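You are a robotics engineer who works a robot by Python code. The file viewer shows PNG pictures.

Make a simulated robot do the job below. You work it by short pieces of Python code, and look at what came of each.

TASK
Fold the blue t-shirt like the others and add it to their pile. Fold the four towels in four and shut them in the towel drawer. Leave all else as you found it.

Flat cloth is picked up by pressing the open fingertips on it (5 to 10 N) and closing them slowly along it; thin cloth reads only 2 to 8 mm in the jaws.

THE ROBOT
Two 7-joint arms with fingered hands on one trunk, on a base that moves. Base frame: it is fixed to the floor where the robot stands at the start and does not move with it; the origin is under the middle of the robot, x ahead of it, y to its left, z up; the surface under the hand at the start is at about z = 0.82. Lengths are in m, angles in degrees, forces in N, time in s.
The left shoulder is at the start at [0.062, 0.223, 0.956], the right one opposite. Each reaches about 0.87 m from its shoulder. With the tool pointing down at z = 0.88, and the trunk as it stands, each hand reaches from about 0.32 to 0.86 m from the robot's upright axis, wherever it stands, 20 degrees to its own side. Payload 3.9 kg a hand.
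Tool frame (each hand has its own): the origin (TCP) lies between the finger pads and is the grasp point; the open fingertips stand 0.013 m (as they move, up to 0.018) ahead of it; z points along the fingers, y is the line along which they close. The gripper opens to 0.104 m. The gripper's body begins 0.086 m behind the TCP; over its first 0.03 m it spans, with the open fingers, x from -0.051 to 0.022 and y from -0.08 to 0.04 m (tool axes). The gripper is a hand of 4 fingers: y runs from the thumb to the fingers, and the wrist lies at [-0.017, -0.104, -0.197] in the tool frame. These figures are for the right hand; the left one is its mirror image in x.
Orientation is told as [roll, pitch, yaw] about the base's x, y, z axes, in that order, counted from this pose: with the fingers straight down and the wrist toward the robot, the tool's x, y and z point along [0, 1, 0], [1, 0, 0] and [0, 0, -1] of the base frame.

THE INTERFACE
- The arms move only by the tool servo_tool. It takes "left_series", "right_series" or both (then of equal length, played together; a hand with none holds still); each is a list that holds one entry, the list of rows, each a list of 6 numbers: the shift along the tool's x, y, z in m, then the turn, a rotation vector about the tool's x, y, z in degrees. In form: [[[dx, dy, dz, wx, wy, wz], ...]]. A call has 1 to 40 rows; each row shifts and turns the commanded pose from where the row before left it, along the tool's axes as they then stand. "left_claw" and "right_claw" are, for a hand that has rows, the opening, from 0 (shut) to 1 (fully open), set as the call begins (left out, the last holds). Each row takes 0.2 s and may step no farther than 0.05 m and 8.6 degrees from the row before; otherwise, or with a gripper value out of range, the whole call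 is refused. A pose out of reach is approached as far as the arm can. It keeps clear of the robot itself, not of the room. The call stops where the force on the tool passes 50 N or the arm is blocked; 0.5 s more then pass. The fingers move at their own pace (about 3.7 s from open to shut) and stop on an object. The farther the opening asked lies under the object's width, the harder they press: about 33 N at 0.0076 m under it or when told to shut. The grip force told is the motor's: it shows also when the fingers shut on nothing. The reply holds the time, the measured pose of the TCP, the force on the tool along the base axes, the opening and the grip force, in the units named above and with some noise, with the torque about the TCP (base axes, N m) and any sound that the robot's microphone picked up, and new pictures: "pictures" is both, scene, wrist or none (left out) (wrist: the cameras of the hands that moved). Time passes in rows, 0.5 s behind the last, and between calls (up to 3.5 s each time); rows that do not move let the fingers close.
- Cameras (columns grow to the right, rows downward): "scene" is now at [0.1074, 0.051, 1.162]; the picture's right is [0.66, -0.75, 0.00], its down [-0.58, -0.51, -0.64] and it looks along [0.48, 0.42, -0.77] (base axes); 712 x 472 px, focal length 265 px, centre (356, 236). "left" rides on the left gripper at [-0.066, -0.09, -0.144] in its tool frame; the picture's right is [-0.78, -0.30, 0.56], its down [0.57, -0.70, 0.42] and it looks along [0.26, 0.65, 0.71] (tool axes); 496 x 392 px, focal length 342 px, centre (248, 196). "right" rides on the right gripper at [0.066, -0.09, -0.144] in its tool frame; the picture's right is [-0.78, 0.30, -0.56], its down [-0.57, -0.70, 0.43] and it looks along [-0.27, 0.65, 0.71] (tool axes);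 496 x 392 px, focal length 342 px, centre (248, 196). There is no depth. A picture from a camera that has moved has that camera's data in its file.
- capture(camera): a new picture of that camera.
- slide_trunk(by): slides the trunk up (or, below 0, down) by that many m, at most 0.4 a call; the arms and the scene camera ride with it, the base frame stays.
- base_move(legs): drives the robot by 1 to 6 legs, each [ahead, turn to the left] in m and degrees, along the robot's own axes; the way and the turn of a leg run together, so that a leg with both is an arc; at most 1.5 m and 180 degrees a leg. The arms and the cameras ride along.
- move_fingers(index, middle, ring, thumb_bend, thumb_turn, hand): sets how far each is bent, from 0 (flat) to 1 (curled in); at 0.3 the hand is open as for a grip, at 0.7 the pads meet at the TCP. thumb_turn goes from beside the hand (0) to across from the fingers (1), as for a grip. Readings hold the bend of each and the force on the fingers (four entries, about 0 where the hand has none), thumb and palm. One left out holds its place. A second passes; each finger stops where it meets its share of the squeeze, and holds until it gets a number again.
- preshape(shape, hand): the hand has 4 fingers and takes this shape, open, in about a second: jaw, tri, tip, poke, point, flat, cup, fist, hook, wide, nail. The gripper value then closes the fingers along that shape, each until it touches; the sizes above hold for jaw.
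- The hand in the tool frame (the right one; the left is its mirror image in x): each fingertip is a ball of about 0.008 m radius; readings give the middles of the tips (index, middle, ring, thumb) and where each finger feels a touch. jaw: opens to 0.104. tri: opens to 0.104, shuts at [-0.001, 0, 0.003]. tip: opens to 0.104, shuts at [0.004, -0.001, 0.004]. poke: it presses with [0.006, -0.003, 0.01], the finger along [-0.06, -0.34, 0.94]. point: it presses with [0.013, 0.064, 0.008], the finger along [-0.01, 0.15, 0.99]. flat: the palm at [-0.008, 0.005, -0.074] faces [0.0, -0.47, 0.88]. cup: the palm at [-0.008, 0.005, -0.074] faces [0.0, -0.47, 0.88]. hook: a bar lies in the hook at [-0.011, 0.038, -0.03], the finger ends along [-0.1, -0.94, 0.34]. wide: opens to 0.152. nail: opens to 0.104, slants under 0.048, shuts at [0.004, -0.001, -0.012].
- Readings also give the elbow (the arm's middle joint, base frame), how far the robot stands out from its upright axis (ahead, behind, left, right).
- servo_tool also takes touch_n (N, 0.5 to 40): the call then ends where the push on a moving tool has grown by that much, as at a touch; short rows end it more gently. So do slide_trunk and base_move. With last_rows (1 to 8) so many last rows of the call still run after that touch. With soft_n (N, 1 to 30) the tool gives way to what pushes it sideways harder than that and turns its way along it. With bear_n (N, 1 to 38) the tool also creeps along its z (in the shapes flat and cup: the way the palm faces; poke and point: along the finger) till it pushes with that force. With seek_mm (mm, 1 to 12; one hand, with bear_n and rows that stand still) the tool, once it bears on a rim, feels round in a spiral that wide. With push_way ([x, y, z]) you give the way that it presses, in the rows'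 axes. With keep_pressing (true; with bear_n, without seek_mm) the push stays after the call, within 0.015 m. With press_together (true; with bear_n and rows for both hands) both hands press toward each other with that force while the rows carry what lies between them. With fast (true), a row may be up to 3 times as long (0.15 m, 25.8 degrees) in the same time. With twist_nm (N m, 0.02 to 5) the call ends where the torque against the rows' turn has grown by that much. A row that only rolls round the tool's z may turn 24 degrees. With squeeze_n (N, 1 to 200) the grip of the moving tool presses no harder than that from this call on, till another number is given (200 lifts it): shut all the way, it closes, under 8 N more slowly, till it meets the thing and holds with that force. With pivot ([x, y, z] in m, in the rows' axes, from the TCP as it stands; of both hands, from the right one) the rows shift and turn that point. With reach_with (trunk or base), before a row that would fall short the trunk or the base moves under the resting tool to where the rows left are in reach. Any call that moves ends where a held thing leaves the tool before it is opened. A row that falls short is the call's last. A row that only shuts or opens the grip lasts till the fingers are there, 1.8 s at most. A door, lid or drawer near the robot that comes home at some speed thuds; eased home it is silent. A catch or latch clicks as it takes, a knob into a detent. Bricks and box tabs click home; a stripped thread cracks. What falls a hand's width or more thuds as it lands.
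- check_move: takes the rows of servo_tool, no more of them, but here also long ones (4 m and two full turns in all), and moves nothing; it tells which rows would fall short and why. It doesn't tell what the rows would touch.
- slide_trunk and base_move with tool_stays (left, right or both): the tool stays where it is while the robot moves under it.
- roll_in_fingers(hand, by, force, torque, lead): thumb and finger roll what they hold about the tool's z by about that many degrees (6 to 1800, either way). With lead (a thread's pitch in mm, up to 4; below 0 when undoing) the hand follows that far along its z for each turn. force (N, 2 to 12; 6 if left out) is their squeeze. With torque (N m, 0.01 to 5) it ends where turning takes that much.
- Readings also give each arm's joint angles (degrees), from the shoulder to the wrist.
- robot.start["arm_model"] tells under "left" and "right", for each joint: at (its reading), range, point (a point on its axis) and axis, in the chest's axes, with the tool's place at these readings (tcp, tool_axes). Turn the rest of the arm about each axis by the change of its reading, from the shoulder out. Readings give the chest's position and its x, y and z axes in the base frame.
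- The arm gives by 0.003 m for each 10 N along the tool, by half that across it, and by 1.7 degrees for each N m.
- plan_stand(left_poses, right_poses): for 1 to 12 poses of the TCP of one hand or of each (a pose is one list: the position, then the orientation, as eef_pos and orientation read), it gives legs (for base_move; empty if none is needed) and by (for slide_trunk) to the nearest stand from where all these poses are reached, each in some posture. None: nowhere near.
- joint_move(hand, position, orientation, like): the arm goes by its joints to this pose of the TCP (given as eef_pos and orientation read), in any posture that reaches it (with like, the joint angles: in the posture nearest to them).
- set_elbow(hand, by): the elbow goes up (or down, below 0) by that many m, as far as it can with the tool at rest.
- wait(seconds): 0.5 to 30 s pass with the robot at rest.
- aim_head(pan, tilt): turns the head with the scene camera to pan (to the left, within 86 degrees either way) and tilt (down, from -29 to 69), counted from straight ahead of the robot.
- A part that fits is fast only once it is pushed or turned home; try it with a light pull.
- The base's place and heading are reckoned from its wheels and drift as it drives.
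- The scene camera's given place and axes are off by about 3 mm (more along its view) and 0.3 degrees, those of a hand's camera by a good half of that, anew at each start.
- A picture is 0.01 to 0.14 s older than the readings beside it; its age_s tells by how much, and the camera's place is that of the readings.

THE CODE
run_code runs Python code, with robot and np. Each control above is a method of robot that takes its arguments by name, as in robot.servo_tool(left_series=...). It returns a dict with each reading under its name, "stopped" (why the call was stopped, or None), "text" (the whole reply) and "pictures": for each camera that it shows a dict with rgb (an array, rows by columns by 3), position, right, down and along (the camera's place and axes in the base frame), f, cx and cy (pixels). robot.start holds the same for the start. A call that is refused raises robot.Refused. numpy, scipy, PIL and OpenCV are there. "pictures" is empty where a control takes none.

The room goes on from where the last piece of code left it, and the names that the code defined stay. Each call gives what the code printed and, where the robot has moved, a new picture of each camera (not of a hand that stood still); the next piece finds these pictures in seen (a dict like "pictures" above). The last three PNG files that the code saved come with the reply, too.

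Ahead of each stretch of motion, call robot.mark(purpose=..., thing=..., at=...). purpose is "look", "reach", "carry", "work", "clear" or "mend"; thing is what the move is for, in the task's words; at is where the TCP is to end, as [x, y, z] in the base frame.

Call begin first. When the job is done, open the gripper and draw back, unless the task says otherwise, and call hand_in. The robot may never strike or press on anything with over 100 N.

Request:
begin()

```text
The code runs in /workdir/runs/start0.
clock: 0.0
left_eef_pos: [0.3795, 0.473, 0.8872]
left_orientation: [0.3, 0.0, -0.1]
left_ft_force: [0.0, 0.0, 0.0]
left_wrist_torque: [0.0, 0.0, 0.0]
left_gripper_width: 0.1038
left_grasp_force: 0.0
left_shape: jaw
left_bend: [0.3, 0.3, 0.3, 0.3, 0.98]
left_finger forces: [0.0, 0.0, 0.0, 0.0, 0.0, 0.0]
left_fingertips: [[-0.0122, 0.0599, 0.002], [0.0108, 0.0589, 0.0043], [0.0351, 0.0597, -0.0002], [0.0008, -0.0604, 0.0006]]
left_joint angles: [-22.2, 63.0, 56.6, 132.6, 81.2, -94.7, 14.8]
left_elbow: [0.0082, 0.4891, 0.854]
right_eef_pos: [0.5017, 0.0542, 0.8932]
right_orientation: [-0.4, 0.4, 0.0]
right_ft_force: [0.0, 0.0, 0.0]
right_wrist_torque: [0.0, 0.0, 0.0]
right_gripper_width: 0.1038
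right_grasp_force: 0.1
right_shape: jaw
right_bend: [0.3, 0.3, 0.3, 0.3, 0.98]
right_finger forces: [0.0, 0.0, 0.1, 0.0, 0.1, 0.0]
right_fingertips: [[0.011, 0.059, 0.0026], [-0.0102, 0.06, 0.0043], [-0.0351, 0.0592, -0.0001], [0.0002, -0.0602, 0.0009]]
right_joint angles: [86.6, 37.2, -50.4, 100.1, -120.3, 102.6, -109.6]
right_elbow: [0.3709, -0.2912, 0.9981]
trunk travel left (down, up): [-0.407, 0.533]
robot x, y, heading: [-0.0012, -0.0022, 0.0]
stands out: [0.58, 0.24, 0.56, 0.36]
chest position: [0.0, 0.0001, 0.9542]
chest axes: [[1.0, 0.0, -0.0001], [0.0, 1.0, -0.0002], [0.0001, 0.0002, 1.0]]
head pan, tilt: [41.6, 50.4]
at 0 s; pictures: scene, right, left
```

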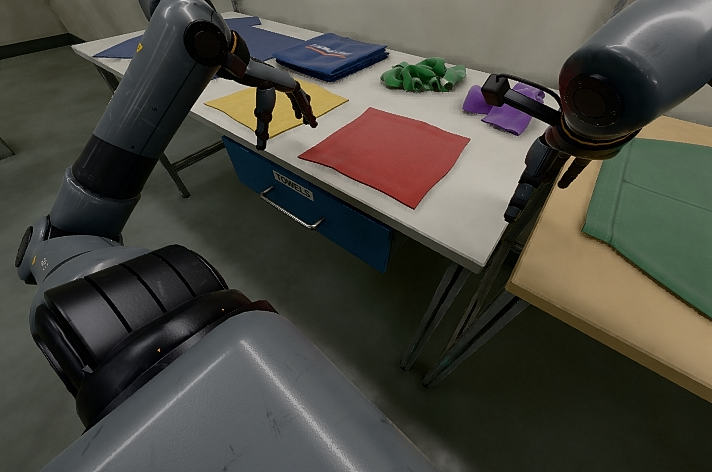

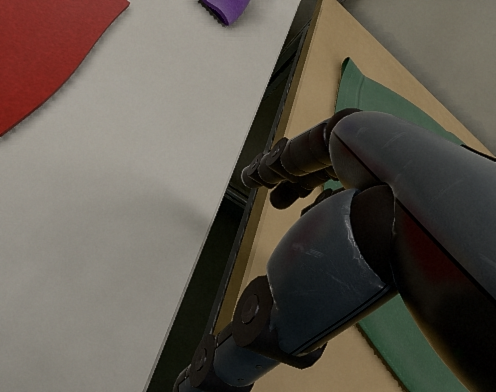

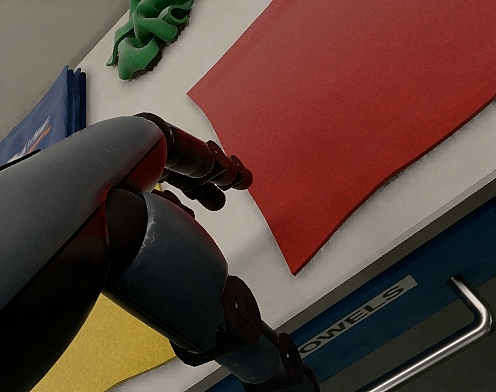

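```python
import numpy as np, cv2, os, json
from PIL import Image
print(os.getcwd())
print(robot.start.keys())
S=robot.start['pictures']
for k,v in S.items():
    print(k,{kk:(vv if kk!='rgb' else vv.shape) for kk,vv in v.items()})
print(robot.start['arm_model'])
def save(pic,name,scale=2,crop=None,gamma=1.0):
    im=pic['rgb'] if isinstance(pic,dict) else pic
    if crop is not None:
        x0,y0,x1,y1=crop; im=im[y0:y1,x0:x1]
    im=np.asarray(im).astype(np.uint8)
    if gamma!=1.0: im=(255*(im/255.)**gamma).astype(np.uint8)
    im=cv2.resize(im,None,fx=scale,fy=scale,interpolation=cv2.INTER_CUBIC)
    Image.fromarray(im).save(name)
save(S['scene'],'a.png',2,gamma=0.8)
```

```text
/workdir/runs/start0
dict_keys(['stopped', 'text', 'clock', 'left_eef_pos', 'left_orientation', 'left_ft_force', 'left_wrist_torque', 'left_gripper_width', 'left_grasp_force', 'left_shape', 'left_bend', 'left_finger forces', 'left_fingertips', 'left_joint angles', 'left_elbow', 'right_eef_pos', 'right_orientation', 'right_ft_force', 'right_wrist_torque', 'right_gripper_width', 'right_grasp_force', 'right_shape', 'right_bend', 'right_finger forces', 'right_fingertips', 'right_joint angles', 'right_elbow', 'trunk travel left (down, up)', 'robot x, y, heading', 'stands out', 'chest position', 'chest axes', 'head pan, tilt', 'pictures', 'arm_model'])
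scene {'position': array([0.1074, 0.051 , 1.162 ]), 'right': array([ 0.6639, -0.7478,  0.    ]), 'down': array([-0.5766, -0.5119, -0.6368]), 'along': array([ 0.4763,  0.4227, -0.771 ]), 'f': 265.2, 'cx': 356.0, 'cy': 236.0, 'age_s': 0.026, 'rgb': (472, 712, 3)}
right {'position': array([0.4122, 0.1208, 1.0365]), 'right': array([ 0.2992, -0.7717,  0.5612]), 'down': array([-0.7035, -0.5758, -0.4166]), 'along': array([ 0.6446, -0.2702, -0.7152]), 'f': 341.7, 'cx': 248.0, 'cy': 196.0, 'age_s': 0.035, 'rgb': (392, 496, 3)}
left {'position': array([0.2894, 0.4055, 1.0317]), 'right': array([-0.297 , -0.7729, -0.5607]), 'down': array([-0.7   ,  0.5756, -0.4227]), 'along': array([ 0.6495,  0.2669, -0.712 ]), 'f': 341.7, 'cx': 248.0, 'cy': 196.0, 'age_s': 0.034, 'rgb': (392, 496, 3)}
{'left': {'at': [-22.21, 62.97, 56.6, 132.63, 81.23, -94.71, 14.76], 'range': [[-66.0, 170.0], [-23.0, 147.0], [-147.0, 147.0], [2.0, 144.0], [-164.0, 164.0], [-115.0, 115.0], [-172.0, 172.0]], 'point': [[0.0699, 0.1534, 0.0001], [0.0621, 0.2224, 0.0016], [0.0392, 0.2984, -0.0336], [0.0078, 0.4892, -0.1005], [0.0954, 0.4892, -0.029], [0.2749, 0.4886, 0.13], [0.308, 0.4888, 0.0861]], 'axis': [[0.0, -0.9553, -0.2957], [0.9259, 0.1118, -0.361], [0.2635, -0.8756, 0.4049], [0.6239, -0.1654, -0.7638], [-0.7198, 0.2591, -0.6441], [-0.2058, -0.9657, -0.1585], [-0.6017, -0.0029, 0.7987]], 'slides': [False, False, False, False, False, False, False], 'tcp': [0.3792, 0.4727, -0.0666], 'tool_axes': [[0.0023, 1.0, 0.0054], [1.0, -0.0023, -0.0001], [-0.0001, 0.0054, -1.0]]}, 'right': {'at': [86.59, 37.22, -50.45, 100.07, -120.3, 102.59, -109.56], 'range': [[-66.0, 170.0], [-23.0, 147.0], [-147.0, 147.0], [2.0, 144.0], [-164.0, 164.0], [-115.0, 115.0], [-172.0, 172.0]], 'point': [[0.0699, -0.1537, 0.0001], [0.0904, -0.2175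, 0.0185], [0.1717, -0.2473, 0.0227], [0.3706, -0.2908, 0.0437], [0.4141, -0.1958, 0.0867], [0.3984, 0.0383, 0.1364], [0.4312, 0.038, 0.0923]], 'axis': [[0.0, -0.9554, 0.2954], [-0.0593, -0.2948, -0.9537], [0.9378, -0.3438, 0.048], [-0.1721, -0.3404, 0.9244], [0.1328, 0.9218, 0.3642], [-0.756, 0.3318, -0.5642], [0.5966, -0.0053, -0.8025]], 'slides': [False, False, False, False, False, False, False], 'tcp': [0.5015, 0.0538, -0.0609], 'tool_axes': [[0.0006, 1.0, -0.0062], [1.0, -0.0006, -0.0065], [-0.0065, -0.0062, -1.0]]}}
at 0 s; pictures: a.png
```

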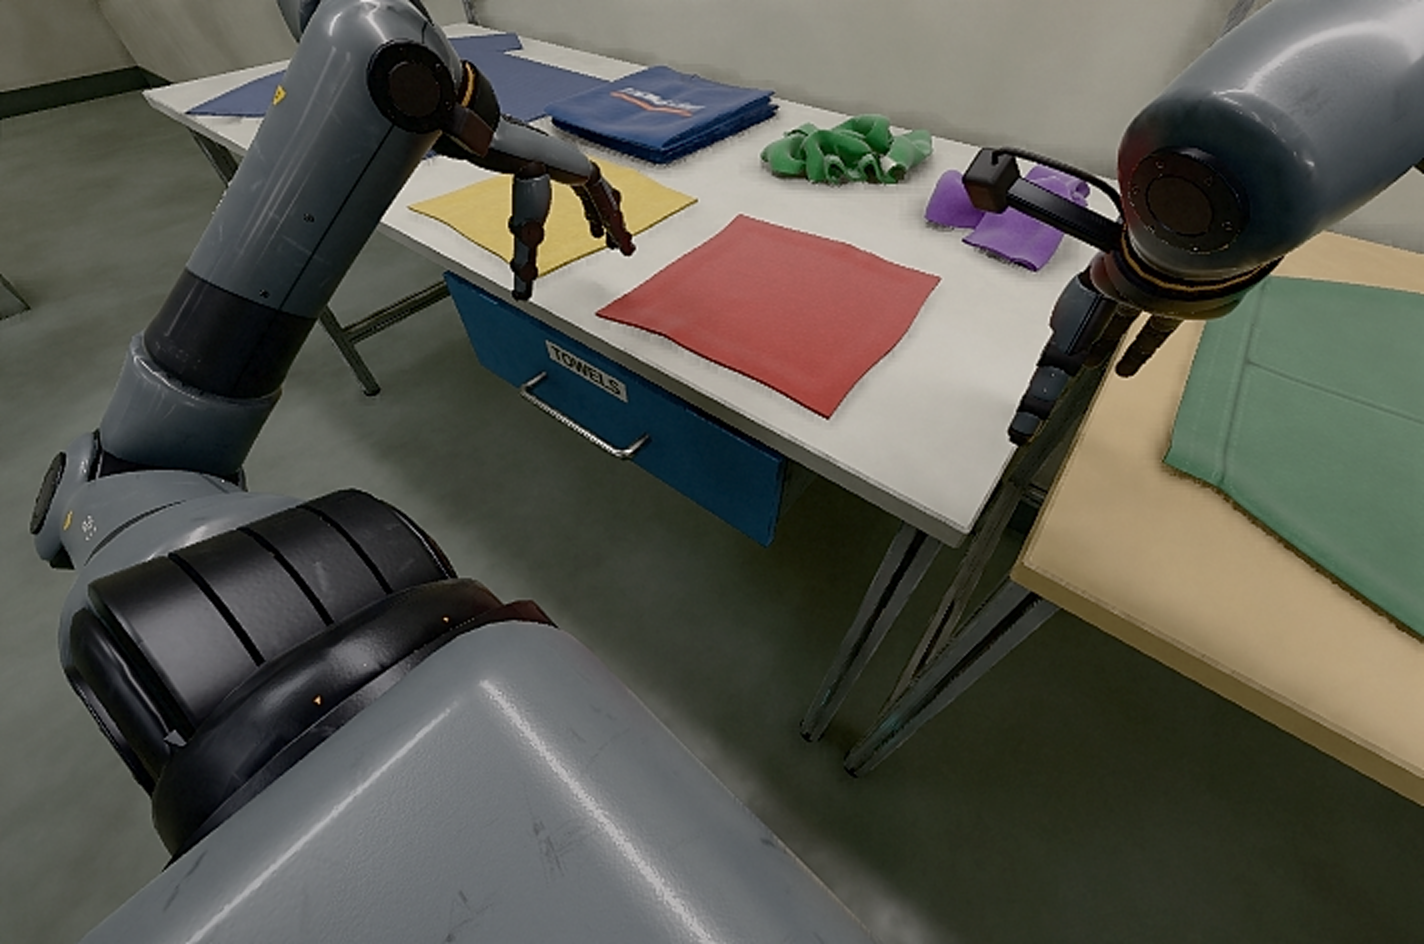

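```python
def ray(pic,u,v):
    d=np.array(pic['along'])+np.array(pic['right'])*(u-pic['cx'])/pic['f']+np.array(pic['down'])*(v-pic['cy'])/pic['f']
    return np.array(pic['position']),d/np.linalg.norm(d)
def bp(pic,u,v,z=0.82):
    o,d=ray(pic,u,v); return o+d*(z-o[2])/d[2]
def proj(pic,P):
    P=np.asarray(P,float)-np.array(pic['position'])
    zc=P@np.array(pic['along'])
    return np.stack([pic['cx']+pic['f']*(P@np.array(pic['right']))/zc, pic['cy']+pic['f']*(P@np.array(pic['down']))/zc],-1)
def tri(obs):
    A=np.zeros((3,3));b=np.zeros(3)
    for pic,u,v in obs:
        o,d=ray(pic,u,v);M=np.eye(3)-np.outer(d,d);A+=M;b+=M@o
    P=np.linalg.solve(A,b)
    return P,[np.round(proj(p,P)-[u,v],1) for p,u,v in obs]
def ortho(pic,name,xr=(0.25,1.1),yr=(-0.3,1.7),z=0.82,res=0.0015,grid=0.1,gamma=0.8,pts=None):
    # up = +x, left = +y
    xs=np.arange(xr[1],xr[0],-res);ys=np.arange(yr[1],yr[0],-res)
    X,Y=np.meshgrid(xs,ys,indexing='ij')
    P=np.stack([X,Y,np.full_like(X,z)],-1)
    uv=proj(pic,P).astype(np.float32)
    zc=(P-np.array(pic['position']))@np.array(pic['along'])
    uv[zc<0.02]=-100
    im=cv2.remap(np.asarray(pic['rgb']).astype(np.uint8),uv[...,0],uv[...,1],cv2.INTER_CUBIC)
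    im=(255*(im/255.)**gamma).astype(np.uint8)
    raw=im.copy()
    if grid:
        ov=im.copy()
        for x in np.arange(np.ceil(xr[0]/grid)*grid,xr[1],grid):
            r=int(round((xr[1]-x)/res));cv2.line(ov,(0,r),(im.shape[1],r),(0,255,255),1)
        for y in np.arange(np.ceil(yr[0]/grid)*grid,yr[1],grid):
            c=int(round((yr[1]-y)/res));cv2.line(ov,(c,0),(c,im.shape[0]),(0,255,255),1)
        im=cv2.addWeighted(ov,0.3,im,0.7,0)
        for x in np.arange(np.ceil(xr[0]/grid)*grid,xr[1],grid):
            r=int(round((xr[1]-x)/res));cv2.putText(im,'%.2f'%x,(2,r-2),cv2.FONT_HERSHEY_SIMPLEX,0.42,(255,255,0),1)
        for y in np.arange(np.ceil(yr[0]/grid)*grid,yr[1],grid):
            c=int(round((yr[1]-y)/res));cv2.putText(im,'%.2f'%y,(c+2,12),cv2.FONT_HERSHEY_SIMPLEX,0.42,(255,255,0),1)
    if pts is not None:
        for p in pts:
            cv2.circle(im,(int(round((yr[1]-p[1])/res)),int(round((xr[1]-p[0])/res))),3,(255,0,255),-1)
    if name: Image.fromarray(im).save(name)
    return raw
ortho(S['scene'],'a.png',xr=(0.2,1.15),yr=(-0.3,1.9))
ortho(S['left'],'b.png',xr=(0.2,1.1),yr=(0,1.0),res=0.001)
ortho(S['right'],'c.png',xr=(0.2,1.1),yr=(-0.5,0.5),res=0.001)
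```

```text
at 0 s; pictures: a.png, b.png, c.png
```

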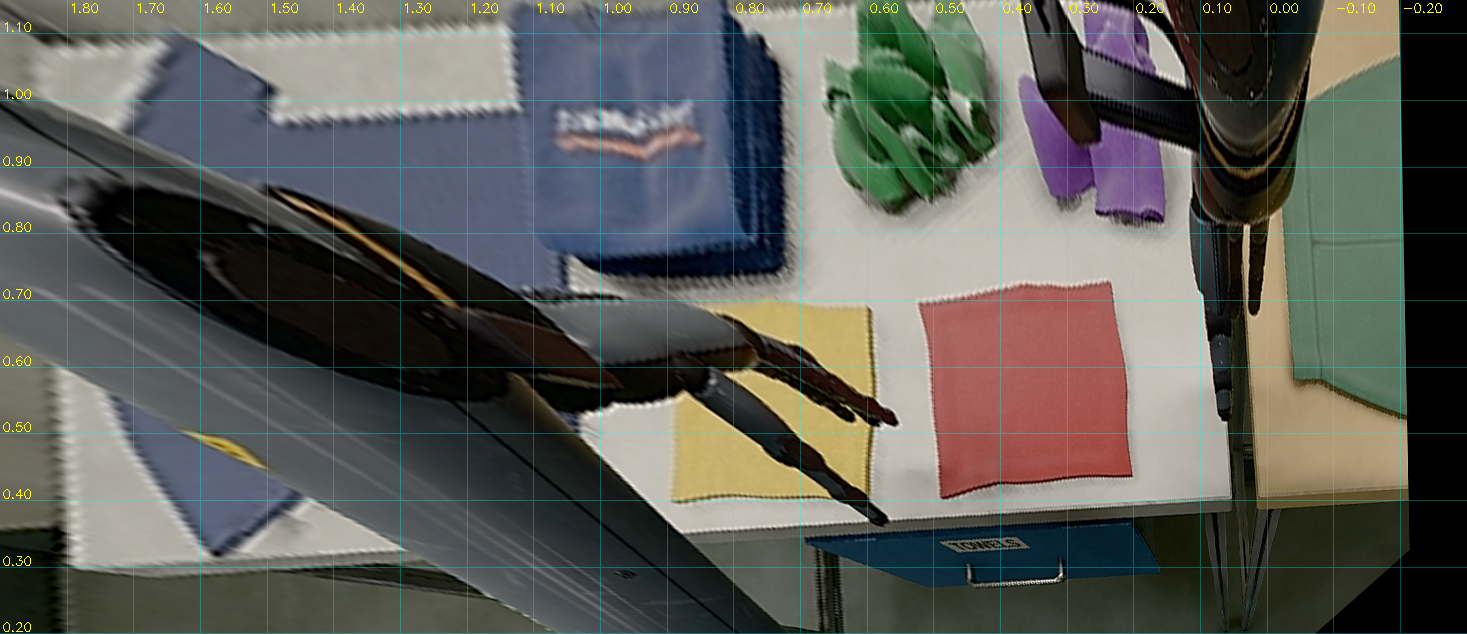

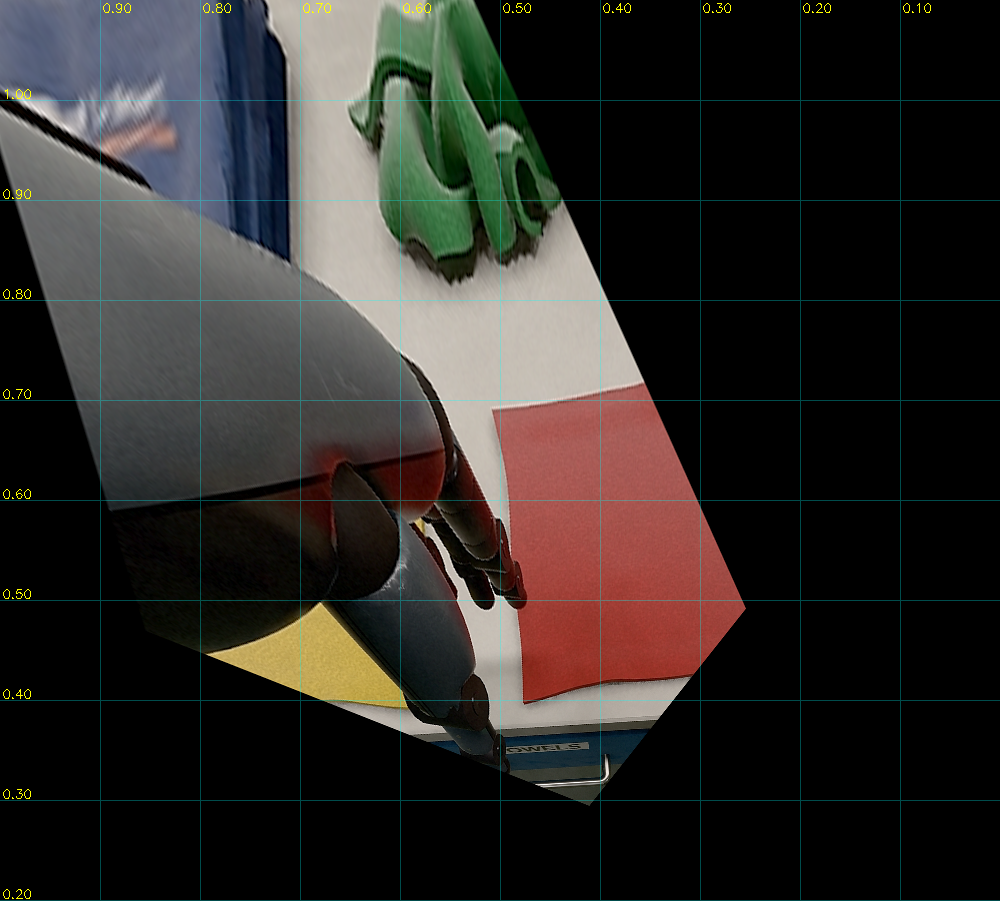

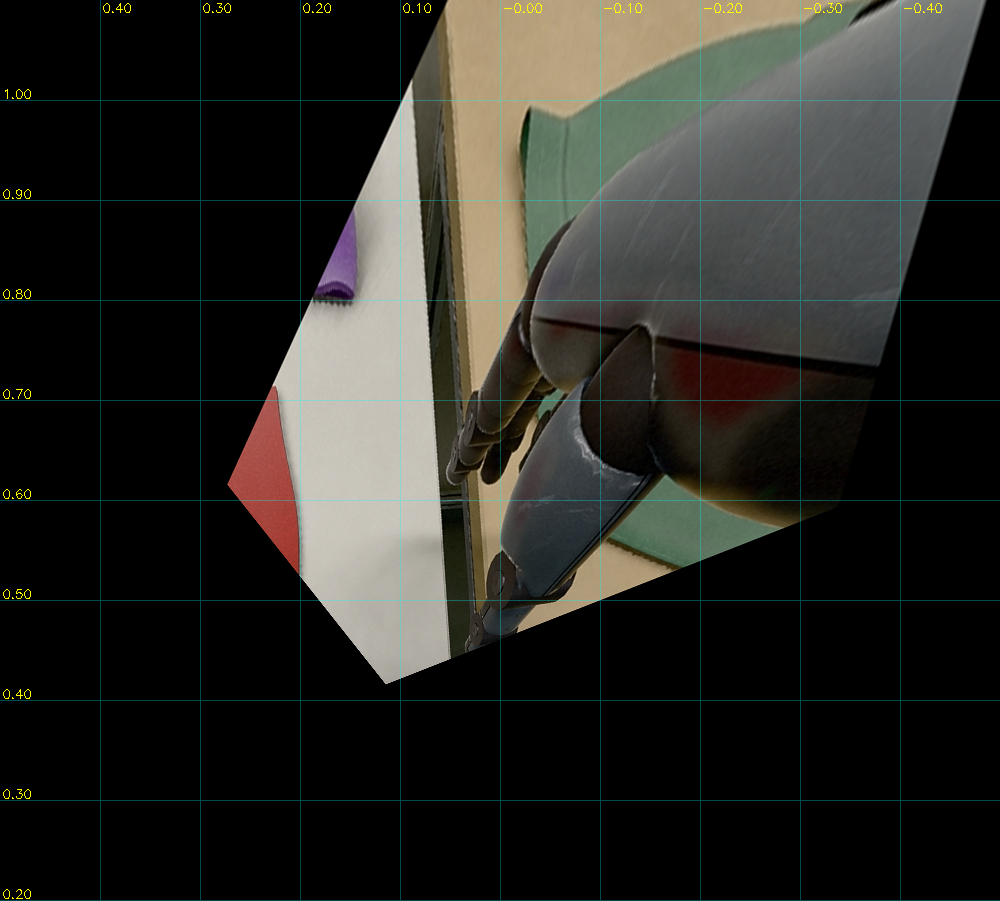

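```python
print(tri([(S['scene'],298.5,157),(S['left'],294,274)]))
print(tri([(S['scene'],369.5,107),(S['left'],186,93)]))
robot.mark(purpose="look",thing="blue t-shirt, pile and towels",at=[0.38,0.473,1.24])
r=robot.slide_trunk(by=0.35)
print(r['text'])
p1=robot.capture(camera='scene')
print(p1.keys())
```

```text
(array([0.39380892, 0.47240543, 0.82965812]), [array([-0.6,  0.4]), array([-0.5, -2.3])])
(array([0.6708117 , 0.50292199, 0.83177445]), [array([-0.1,  0.5]), array([-0.8, -0.8])])
clock: 4.9
left_eef_pos: [0.3796, 0.4733, 1.2364]
left_orientation: [0.3, 0.0, -0.1]
left_ft_force: [-0.2, 0.3, -0.2]
left_wrist_torque: [-0.04, -0.04, -0.03]
left_gripper_width: 0.1038
left_grasp_force: 0.1
left_shape: jaw
left_bend: [0.3, 0.3, 0.3, 0.3, 0.98]
left_finger forces: [0.1, 0.0, 0.0, 0.0, 0.0, 0.1]
left_fingertips: [[-0.0122, 0.0599, 0.002], [0.0108, 0.0589, 0.0043], [0.0351, 0.0597, -0.0002], [0.0008, -0.0604, 0.0006]]
left_joint angles: [-22.3, 62.9, 56.6, 132.7, 81.1, -94.6, 14.7]
left_elbow: [0.0071, 0.4891, 1.203]
right_eef_pos: [0.5014, 0.0544, 1.2424]
right_orientation: [-0.4, 0.4, 0.0]
right_ft_force: [-0.5, -0.3, 0.3]
right_wrist_torque: [0.03, -0.04, 0.02]
right_gripper_width: 0.1038
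right_grasp_force: 0.1
right_shape: jaw
right_bend: [0.3, 0.3, 0.3, 0.3, 0.98]
right_finger forces: [0.0, 0.0, 0.0, 0.0, 0.0, 0.0]
right_fingertips: [[0.011, 0.059, 0.0026], [-0.0102, 0.06, 0.0043], [-0.0341, 0.0604, 0.0], [0.0002, -0.0602, 0.0009]]
right_joint angles: [86.5, 37.2, -50.4, 100.2, -120.4, 102.6, -109.5]
right_elbow: [0.371, -0.2909, 1.347]
trunk travel left (down, up): [-0.757, 0.183]
robot x, y, heading: [-0.0012, -0.0022, 0.0]
stands out: [0.58, 0.24, 0.56, 0.36]
chest position: [0.0002, 0.0004, 1.3043]
chest axes: [[1.0, 0.0, -0.0003], [0.0, 1.0, -0.0003], [0.0003, 0.0003, 1.0]]
head pan, tilt: [41.6, 50.4]
dict_keys(['stopped', 'text', 'taken', 'pictures'])
at 5 s; pictures: scene, right, left
```

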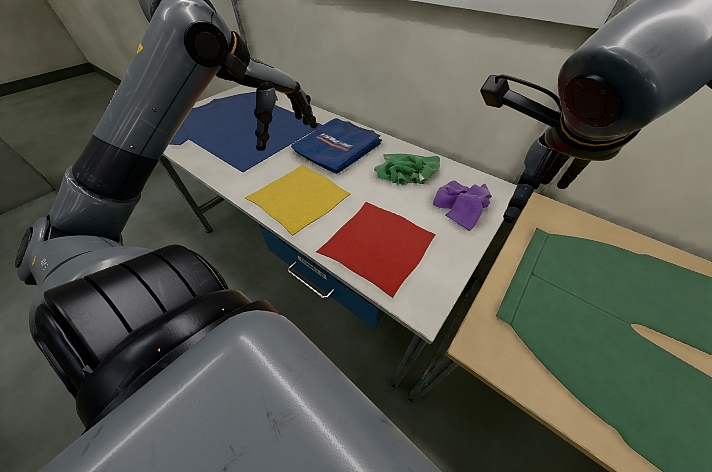

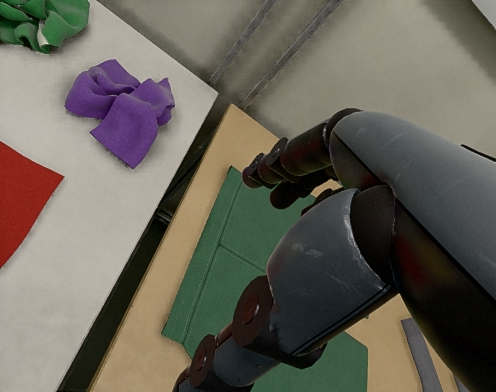

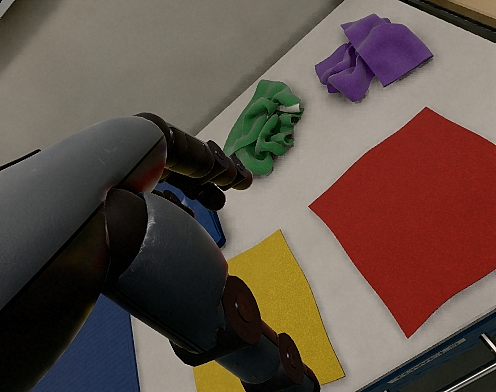

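```python
P1=dict(seen)
save(P1['scene'],'a.png',4,crop=(140,70,540,350),gamma=0.8)
ortho(P1['scene'],'b.png',xr=(0.2,1.2),yr=(-0.2,1.9),z=0.825)
ortho(P1['left'],'c.png',xr=(0.2,1.2),yr=(0,1.3),z=0.825,res=0.001)
print(tri([(S['scene'],298.5,157),(P1['scene'],317.5,251.5)]))
print(tri([(S['scene'],369.5,107),(P1['scene'],366,201.5)]))
print(tri([(S['scene'],414.5,208.5),(P1['scene'],393,297)]))
print(tri([(S['scene'],484,266),(P1['scene'],431,342)]))
```

```text
(array([0.40099637, 0.4782268 , 0.82463807]), [array([ 0.6, -0.1]), array([-0.4,  0.1])])
(array([0.68029182, 0.50976571, 0.82787096]), [array([ 0.1, -0. ]), array([-0., -0.])])
(array([0.43572174, 0.20130871, 0.82258631]), [array([-0.4, -0.1]), array([0.3, 0.1])])
(array([0.39633281, 0.05408141, 0.82903518]), [array([-1. , -0.6]), array([0.6, 0.4])])
at 5 s; pictures: a.png, b.png, c.png
```

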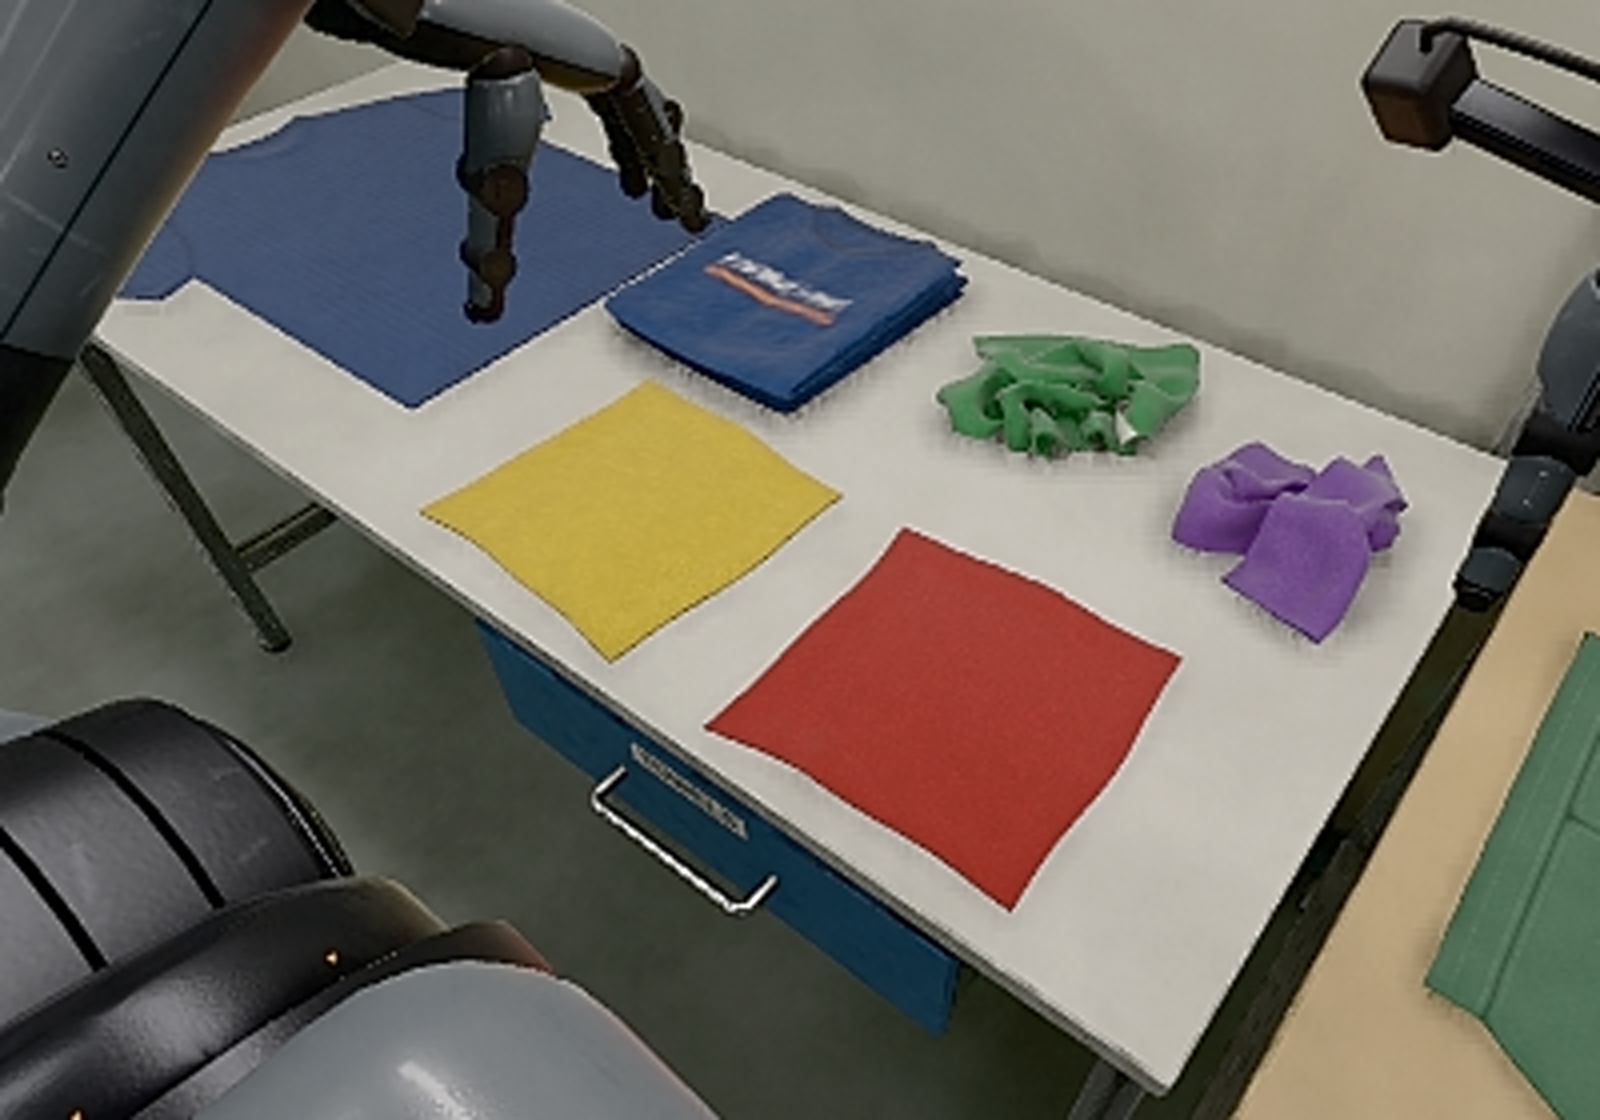

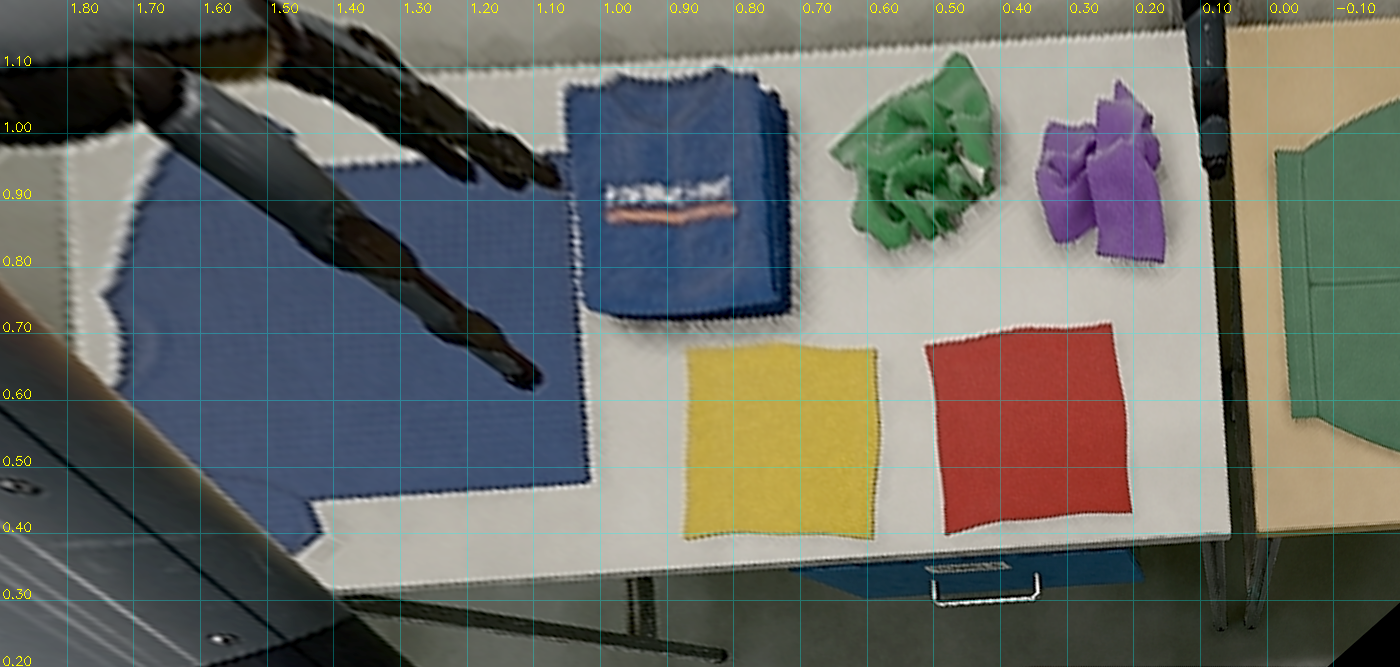

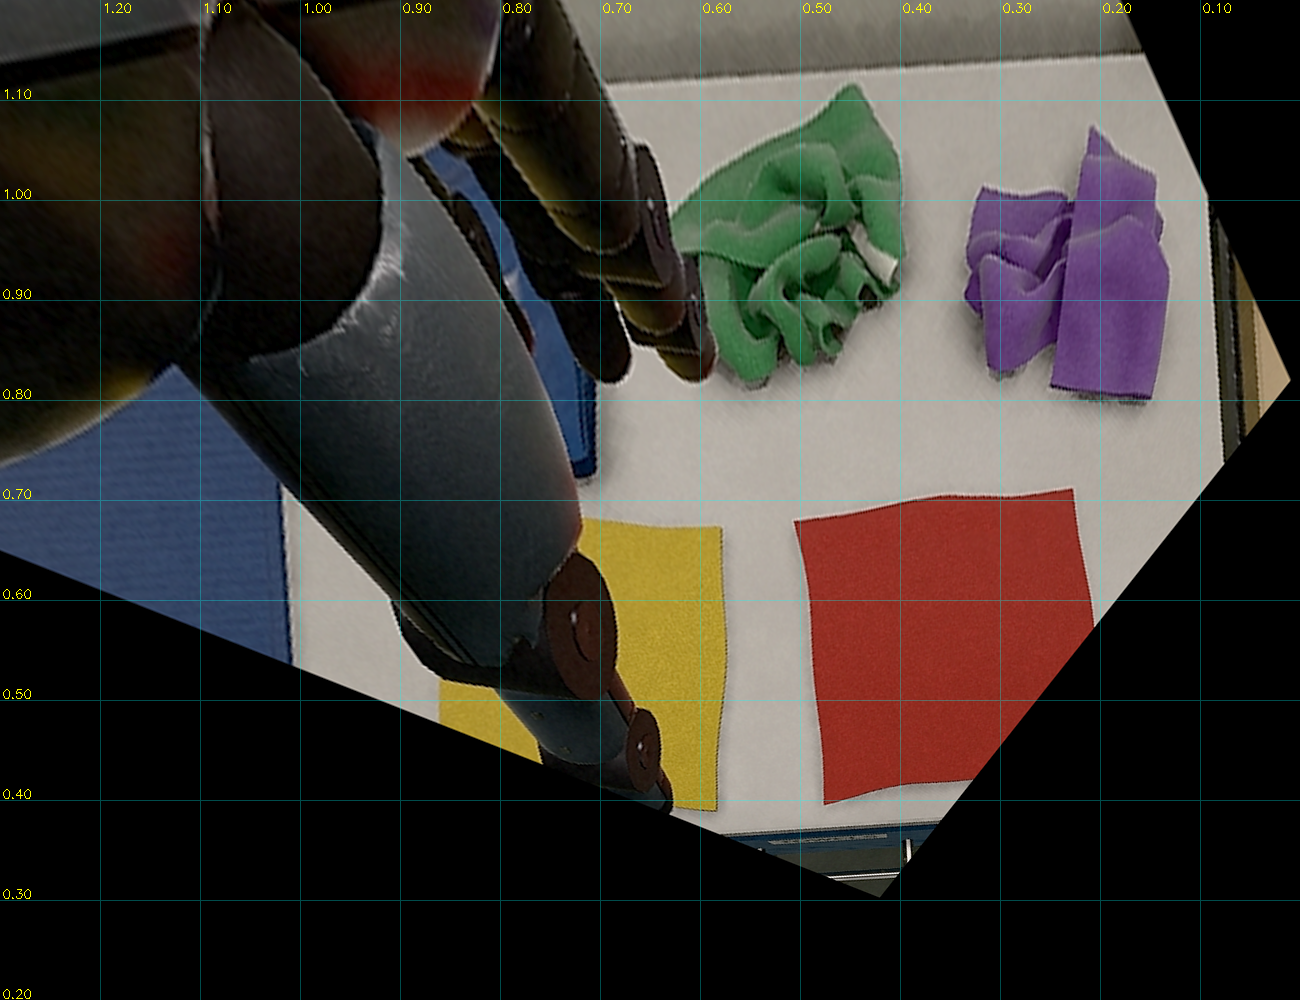

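```python
robot.mark(purpose="look",thing="way to the blue t-shirt",at=[0.38,0.473,1.24])
r=robot.aim_head(pan=86,tilt=42)
P2=r['pictures']['scene']
print({k:v for k,v in P2.items() if k!='rgb'})
save(P2,'a.png',2,gamma=0.7)
```

```text
{'position': array([0.0562, 0.0836, 1.5238]), 'right': array([ 9.974e-01, -7.190e-02, -1.000e-04]), 'down': array([-0.0482, -0.6675, -0.743 ]), 'along': array([ 0.0533,  0.7411, -0.6693]), 'f': 265.2, 'cx': 356.0, 'cy': 236.0, 'age_s': 0.023}
at 6 s; pictures: scene, a.png
```

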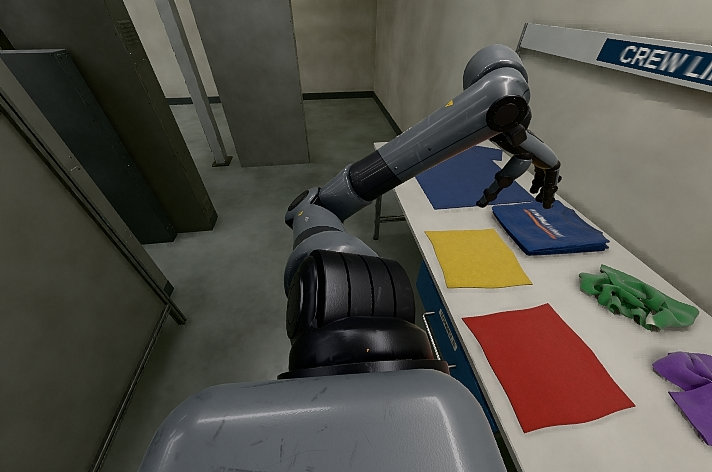

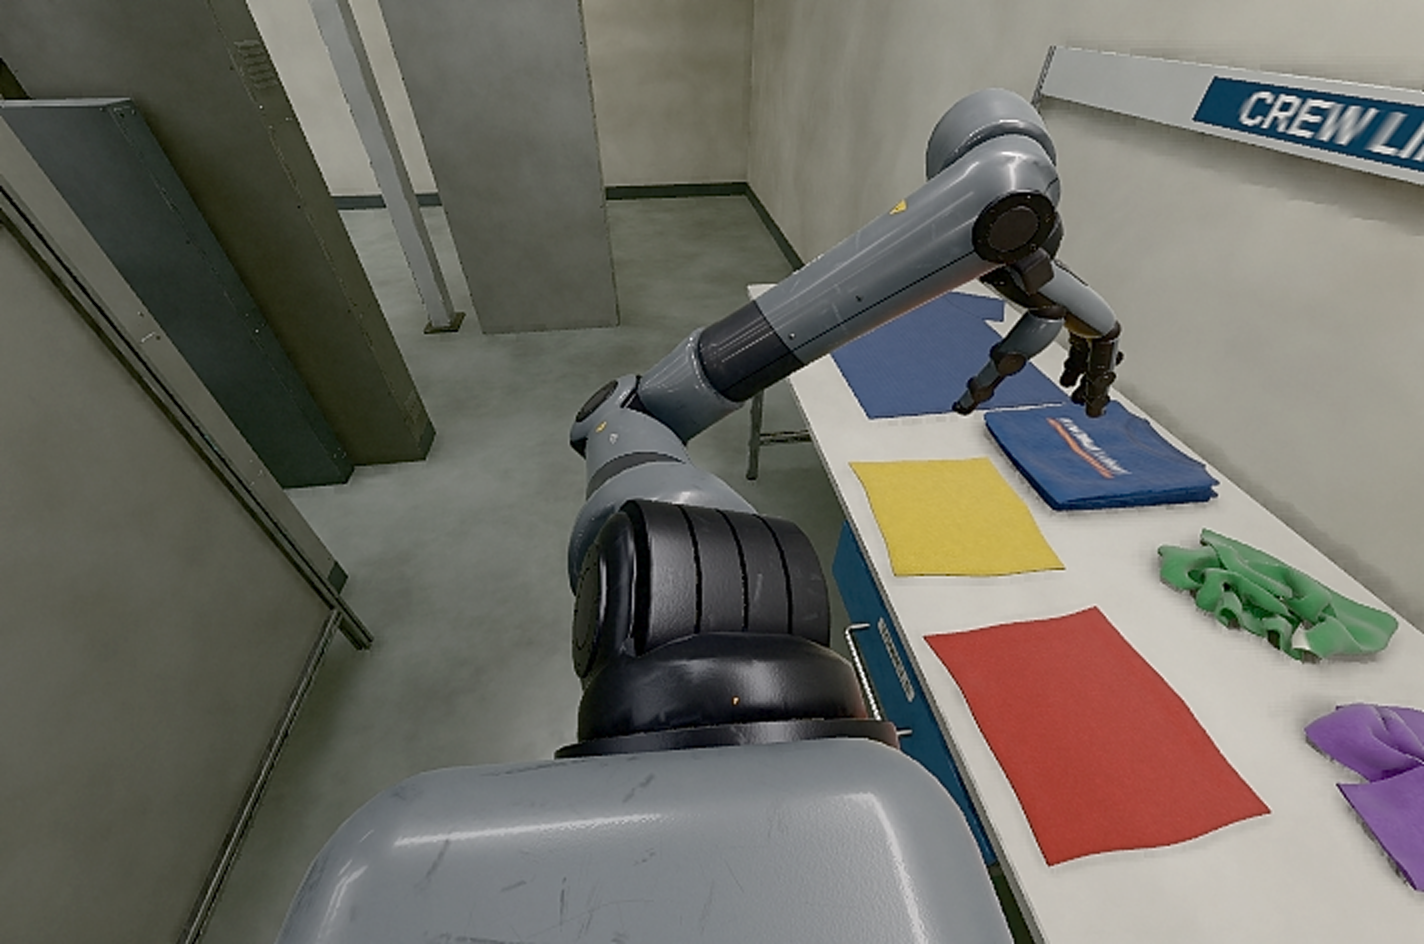

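```python
for n,(u,v) in dict(post=(185,322),post2=(173,291),part_low=(95,471),cab1=(175,241),cab2=(216,228),pillar=(310,163),pillarL=(242,166),tleg=(376,239)).items():
    print(n,np.round(bp(P2,u,v,0),3))
print('table corner',bp(P2,374,143,0.825))
from scipy.spatial.transform import Rotation as Rot
from scipy.optimize import least_squares
AM=robot.start['arm_model']
R0=np.array([[0,1,0],[1,0,0],[0,0,-1.]]).T
def Rof(o): return Rot.from_euler('xyz',o,degrees=True).as_matrix()@R0
def oof(R): return Rot.from_matrix(R@R0.T).as_euler('xyz',degrees=True)
def fk(side,q):
    m=AM[side];T=np.eye(4);pts=[]
    for i in range(7):
        a=np.array(m['axis'][i]);a=a/np.linalg.norm(a);p=np.array(m['point'][i])
        pts.append(T[:3,:3]@p+T[:3,3])
        Ri=Rot.from_rotvec(a*np.radians(q[i]-m['at'][i])).as_matrix()
        Ti=np.eye(4);Ti[:3,:3]=Ri;Ti[:3,3]=p-Ri@p
        T=T@Ti
    return T[:3,:3]@np.array(m['tcp'])+T[:3,3],T[:3,:3]@np.array(m['tool_axes']).T,np.array(pts)
print(Rof(robot.start['right_orientation']).T, AM['right']['tool_axes'])
for s in ('left','right'):
    p,R,pts=fk(s,[0,0,0,0,0,0,0]);print(s,p,'\n',np.round(R,2),'\n',np.round(pts,3))
save(P2,'a.png',5,crop=(400,130,640,300),gamma=0.7)
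```

```text
post [-0.957  1.04   0.   ]
post2 [-1.137  1.291  0.   ]
part_low [-1.058  0.337  0.   ]
cab1 [-1.345  1.818  0.   ]
cab2 [-1.055  1.966  0.   ]
pillar [-0.293  3.157  0.   ]
pillarL [-1.112  3.137 -0.   ]
tleg [0.344 1.721 0.   ]
table corner [0.29195197 1.74241367 0.825     ]
[[-4.87379953e-05  9.99975631e-01 -6.98109017e-03]
 [ 9.99975631e-01  0.00000000e+00 -6.98126030e-03]
 [-6.98109017e-03 -6.98126030e-03 -9.99951262e-01]] [[0.0006, 1.0, -0.0062], [1.0, -0.0006, -0.0065], [-0.0065, -0.0062, -1.0]]
left [ 0.03524104  0.26787569 -0.84971976] 
 [[-0.   0.8 -0.6]
 [ 1.   0.   0. ]
 [ 0.  -0.6 -0.8]] 
 [[ 0.07   0.153  0.   ]
 [ 0.07   0.223  0.   ]
 [ 0.07   0.223 -0.087]
 [ 0.1    0.223 -0.289]
 [ 0.07   0.223 -0.398]
 [ 0.07   0.285 -0.63 ]
 [ 0.07   0.285 -0.685]]
right [ 0.03531593 -0.26781593 -0.84969015] 
 [[ 0.   0.8 -0.6]
 [ 1.  -0.   0. ]
 [-0.  -0.6 -0.8]] 
 [[ 0.07  -0.154  0.   ]
 [ 0.07  -0.223  0.   ]
 [ 0.07  -0.223 -0.087]
 [ 0.1   -0.223 -0.289]
 [ 0.07  -0.223 -0.398]
 [ 0.07  -0.285 -0.63 ]
 [ 0.07  -0.285 -0.685]]
at 6 s; pictures: a.png
```

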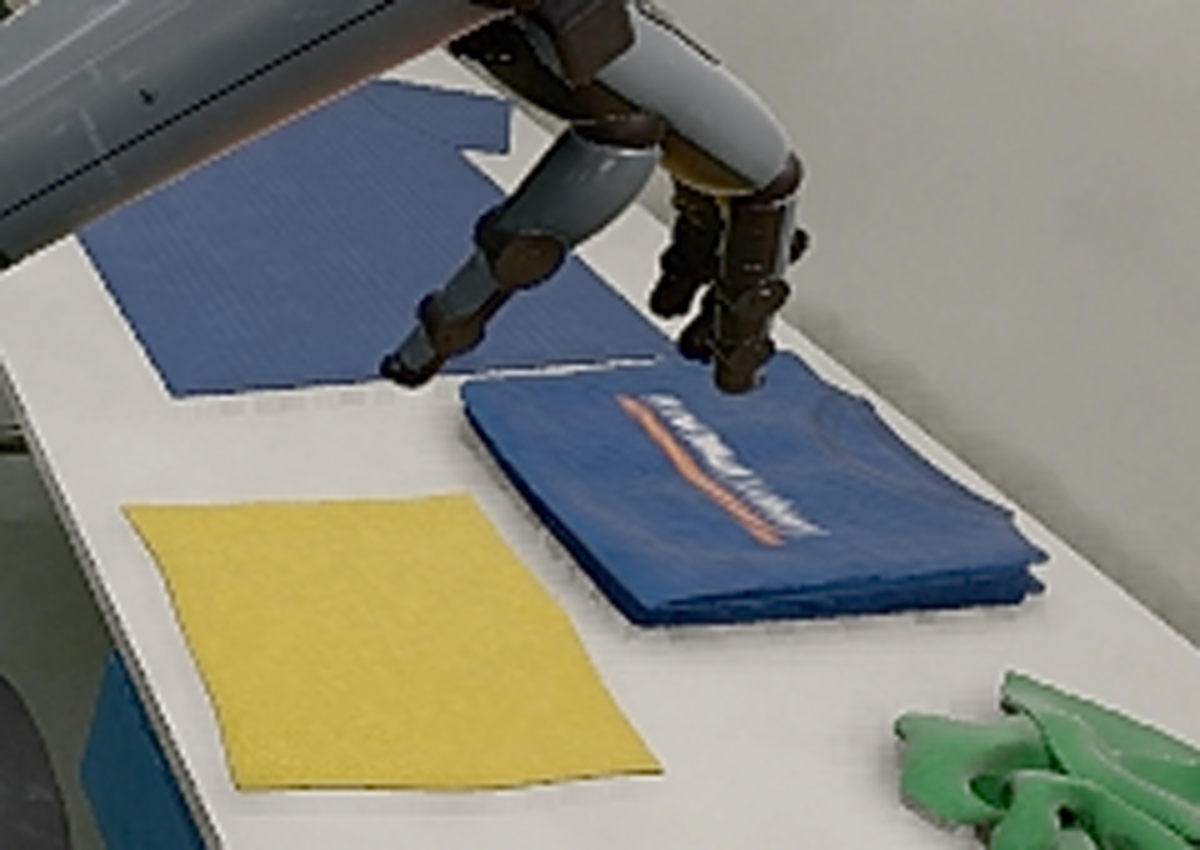

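```python
save(S['scene'],'a.png',8,crop=(260,20,400,95),gamma=0.6)
save(P1['scene'],'b.png',10,crop=(280,105,395,185),gamma=0.6)
save(S['left'],'c.png',6,crop=(0,50,110,180),gamma=0.6)
```

```text
at 6 s; pictures: a.png, b.png, c.png
```

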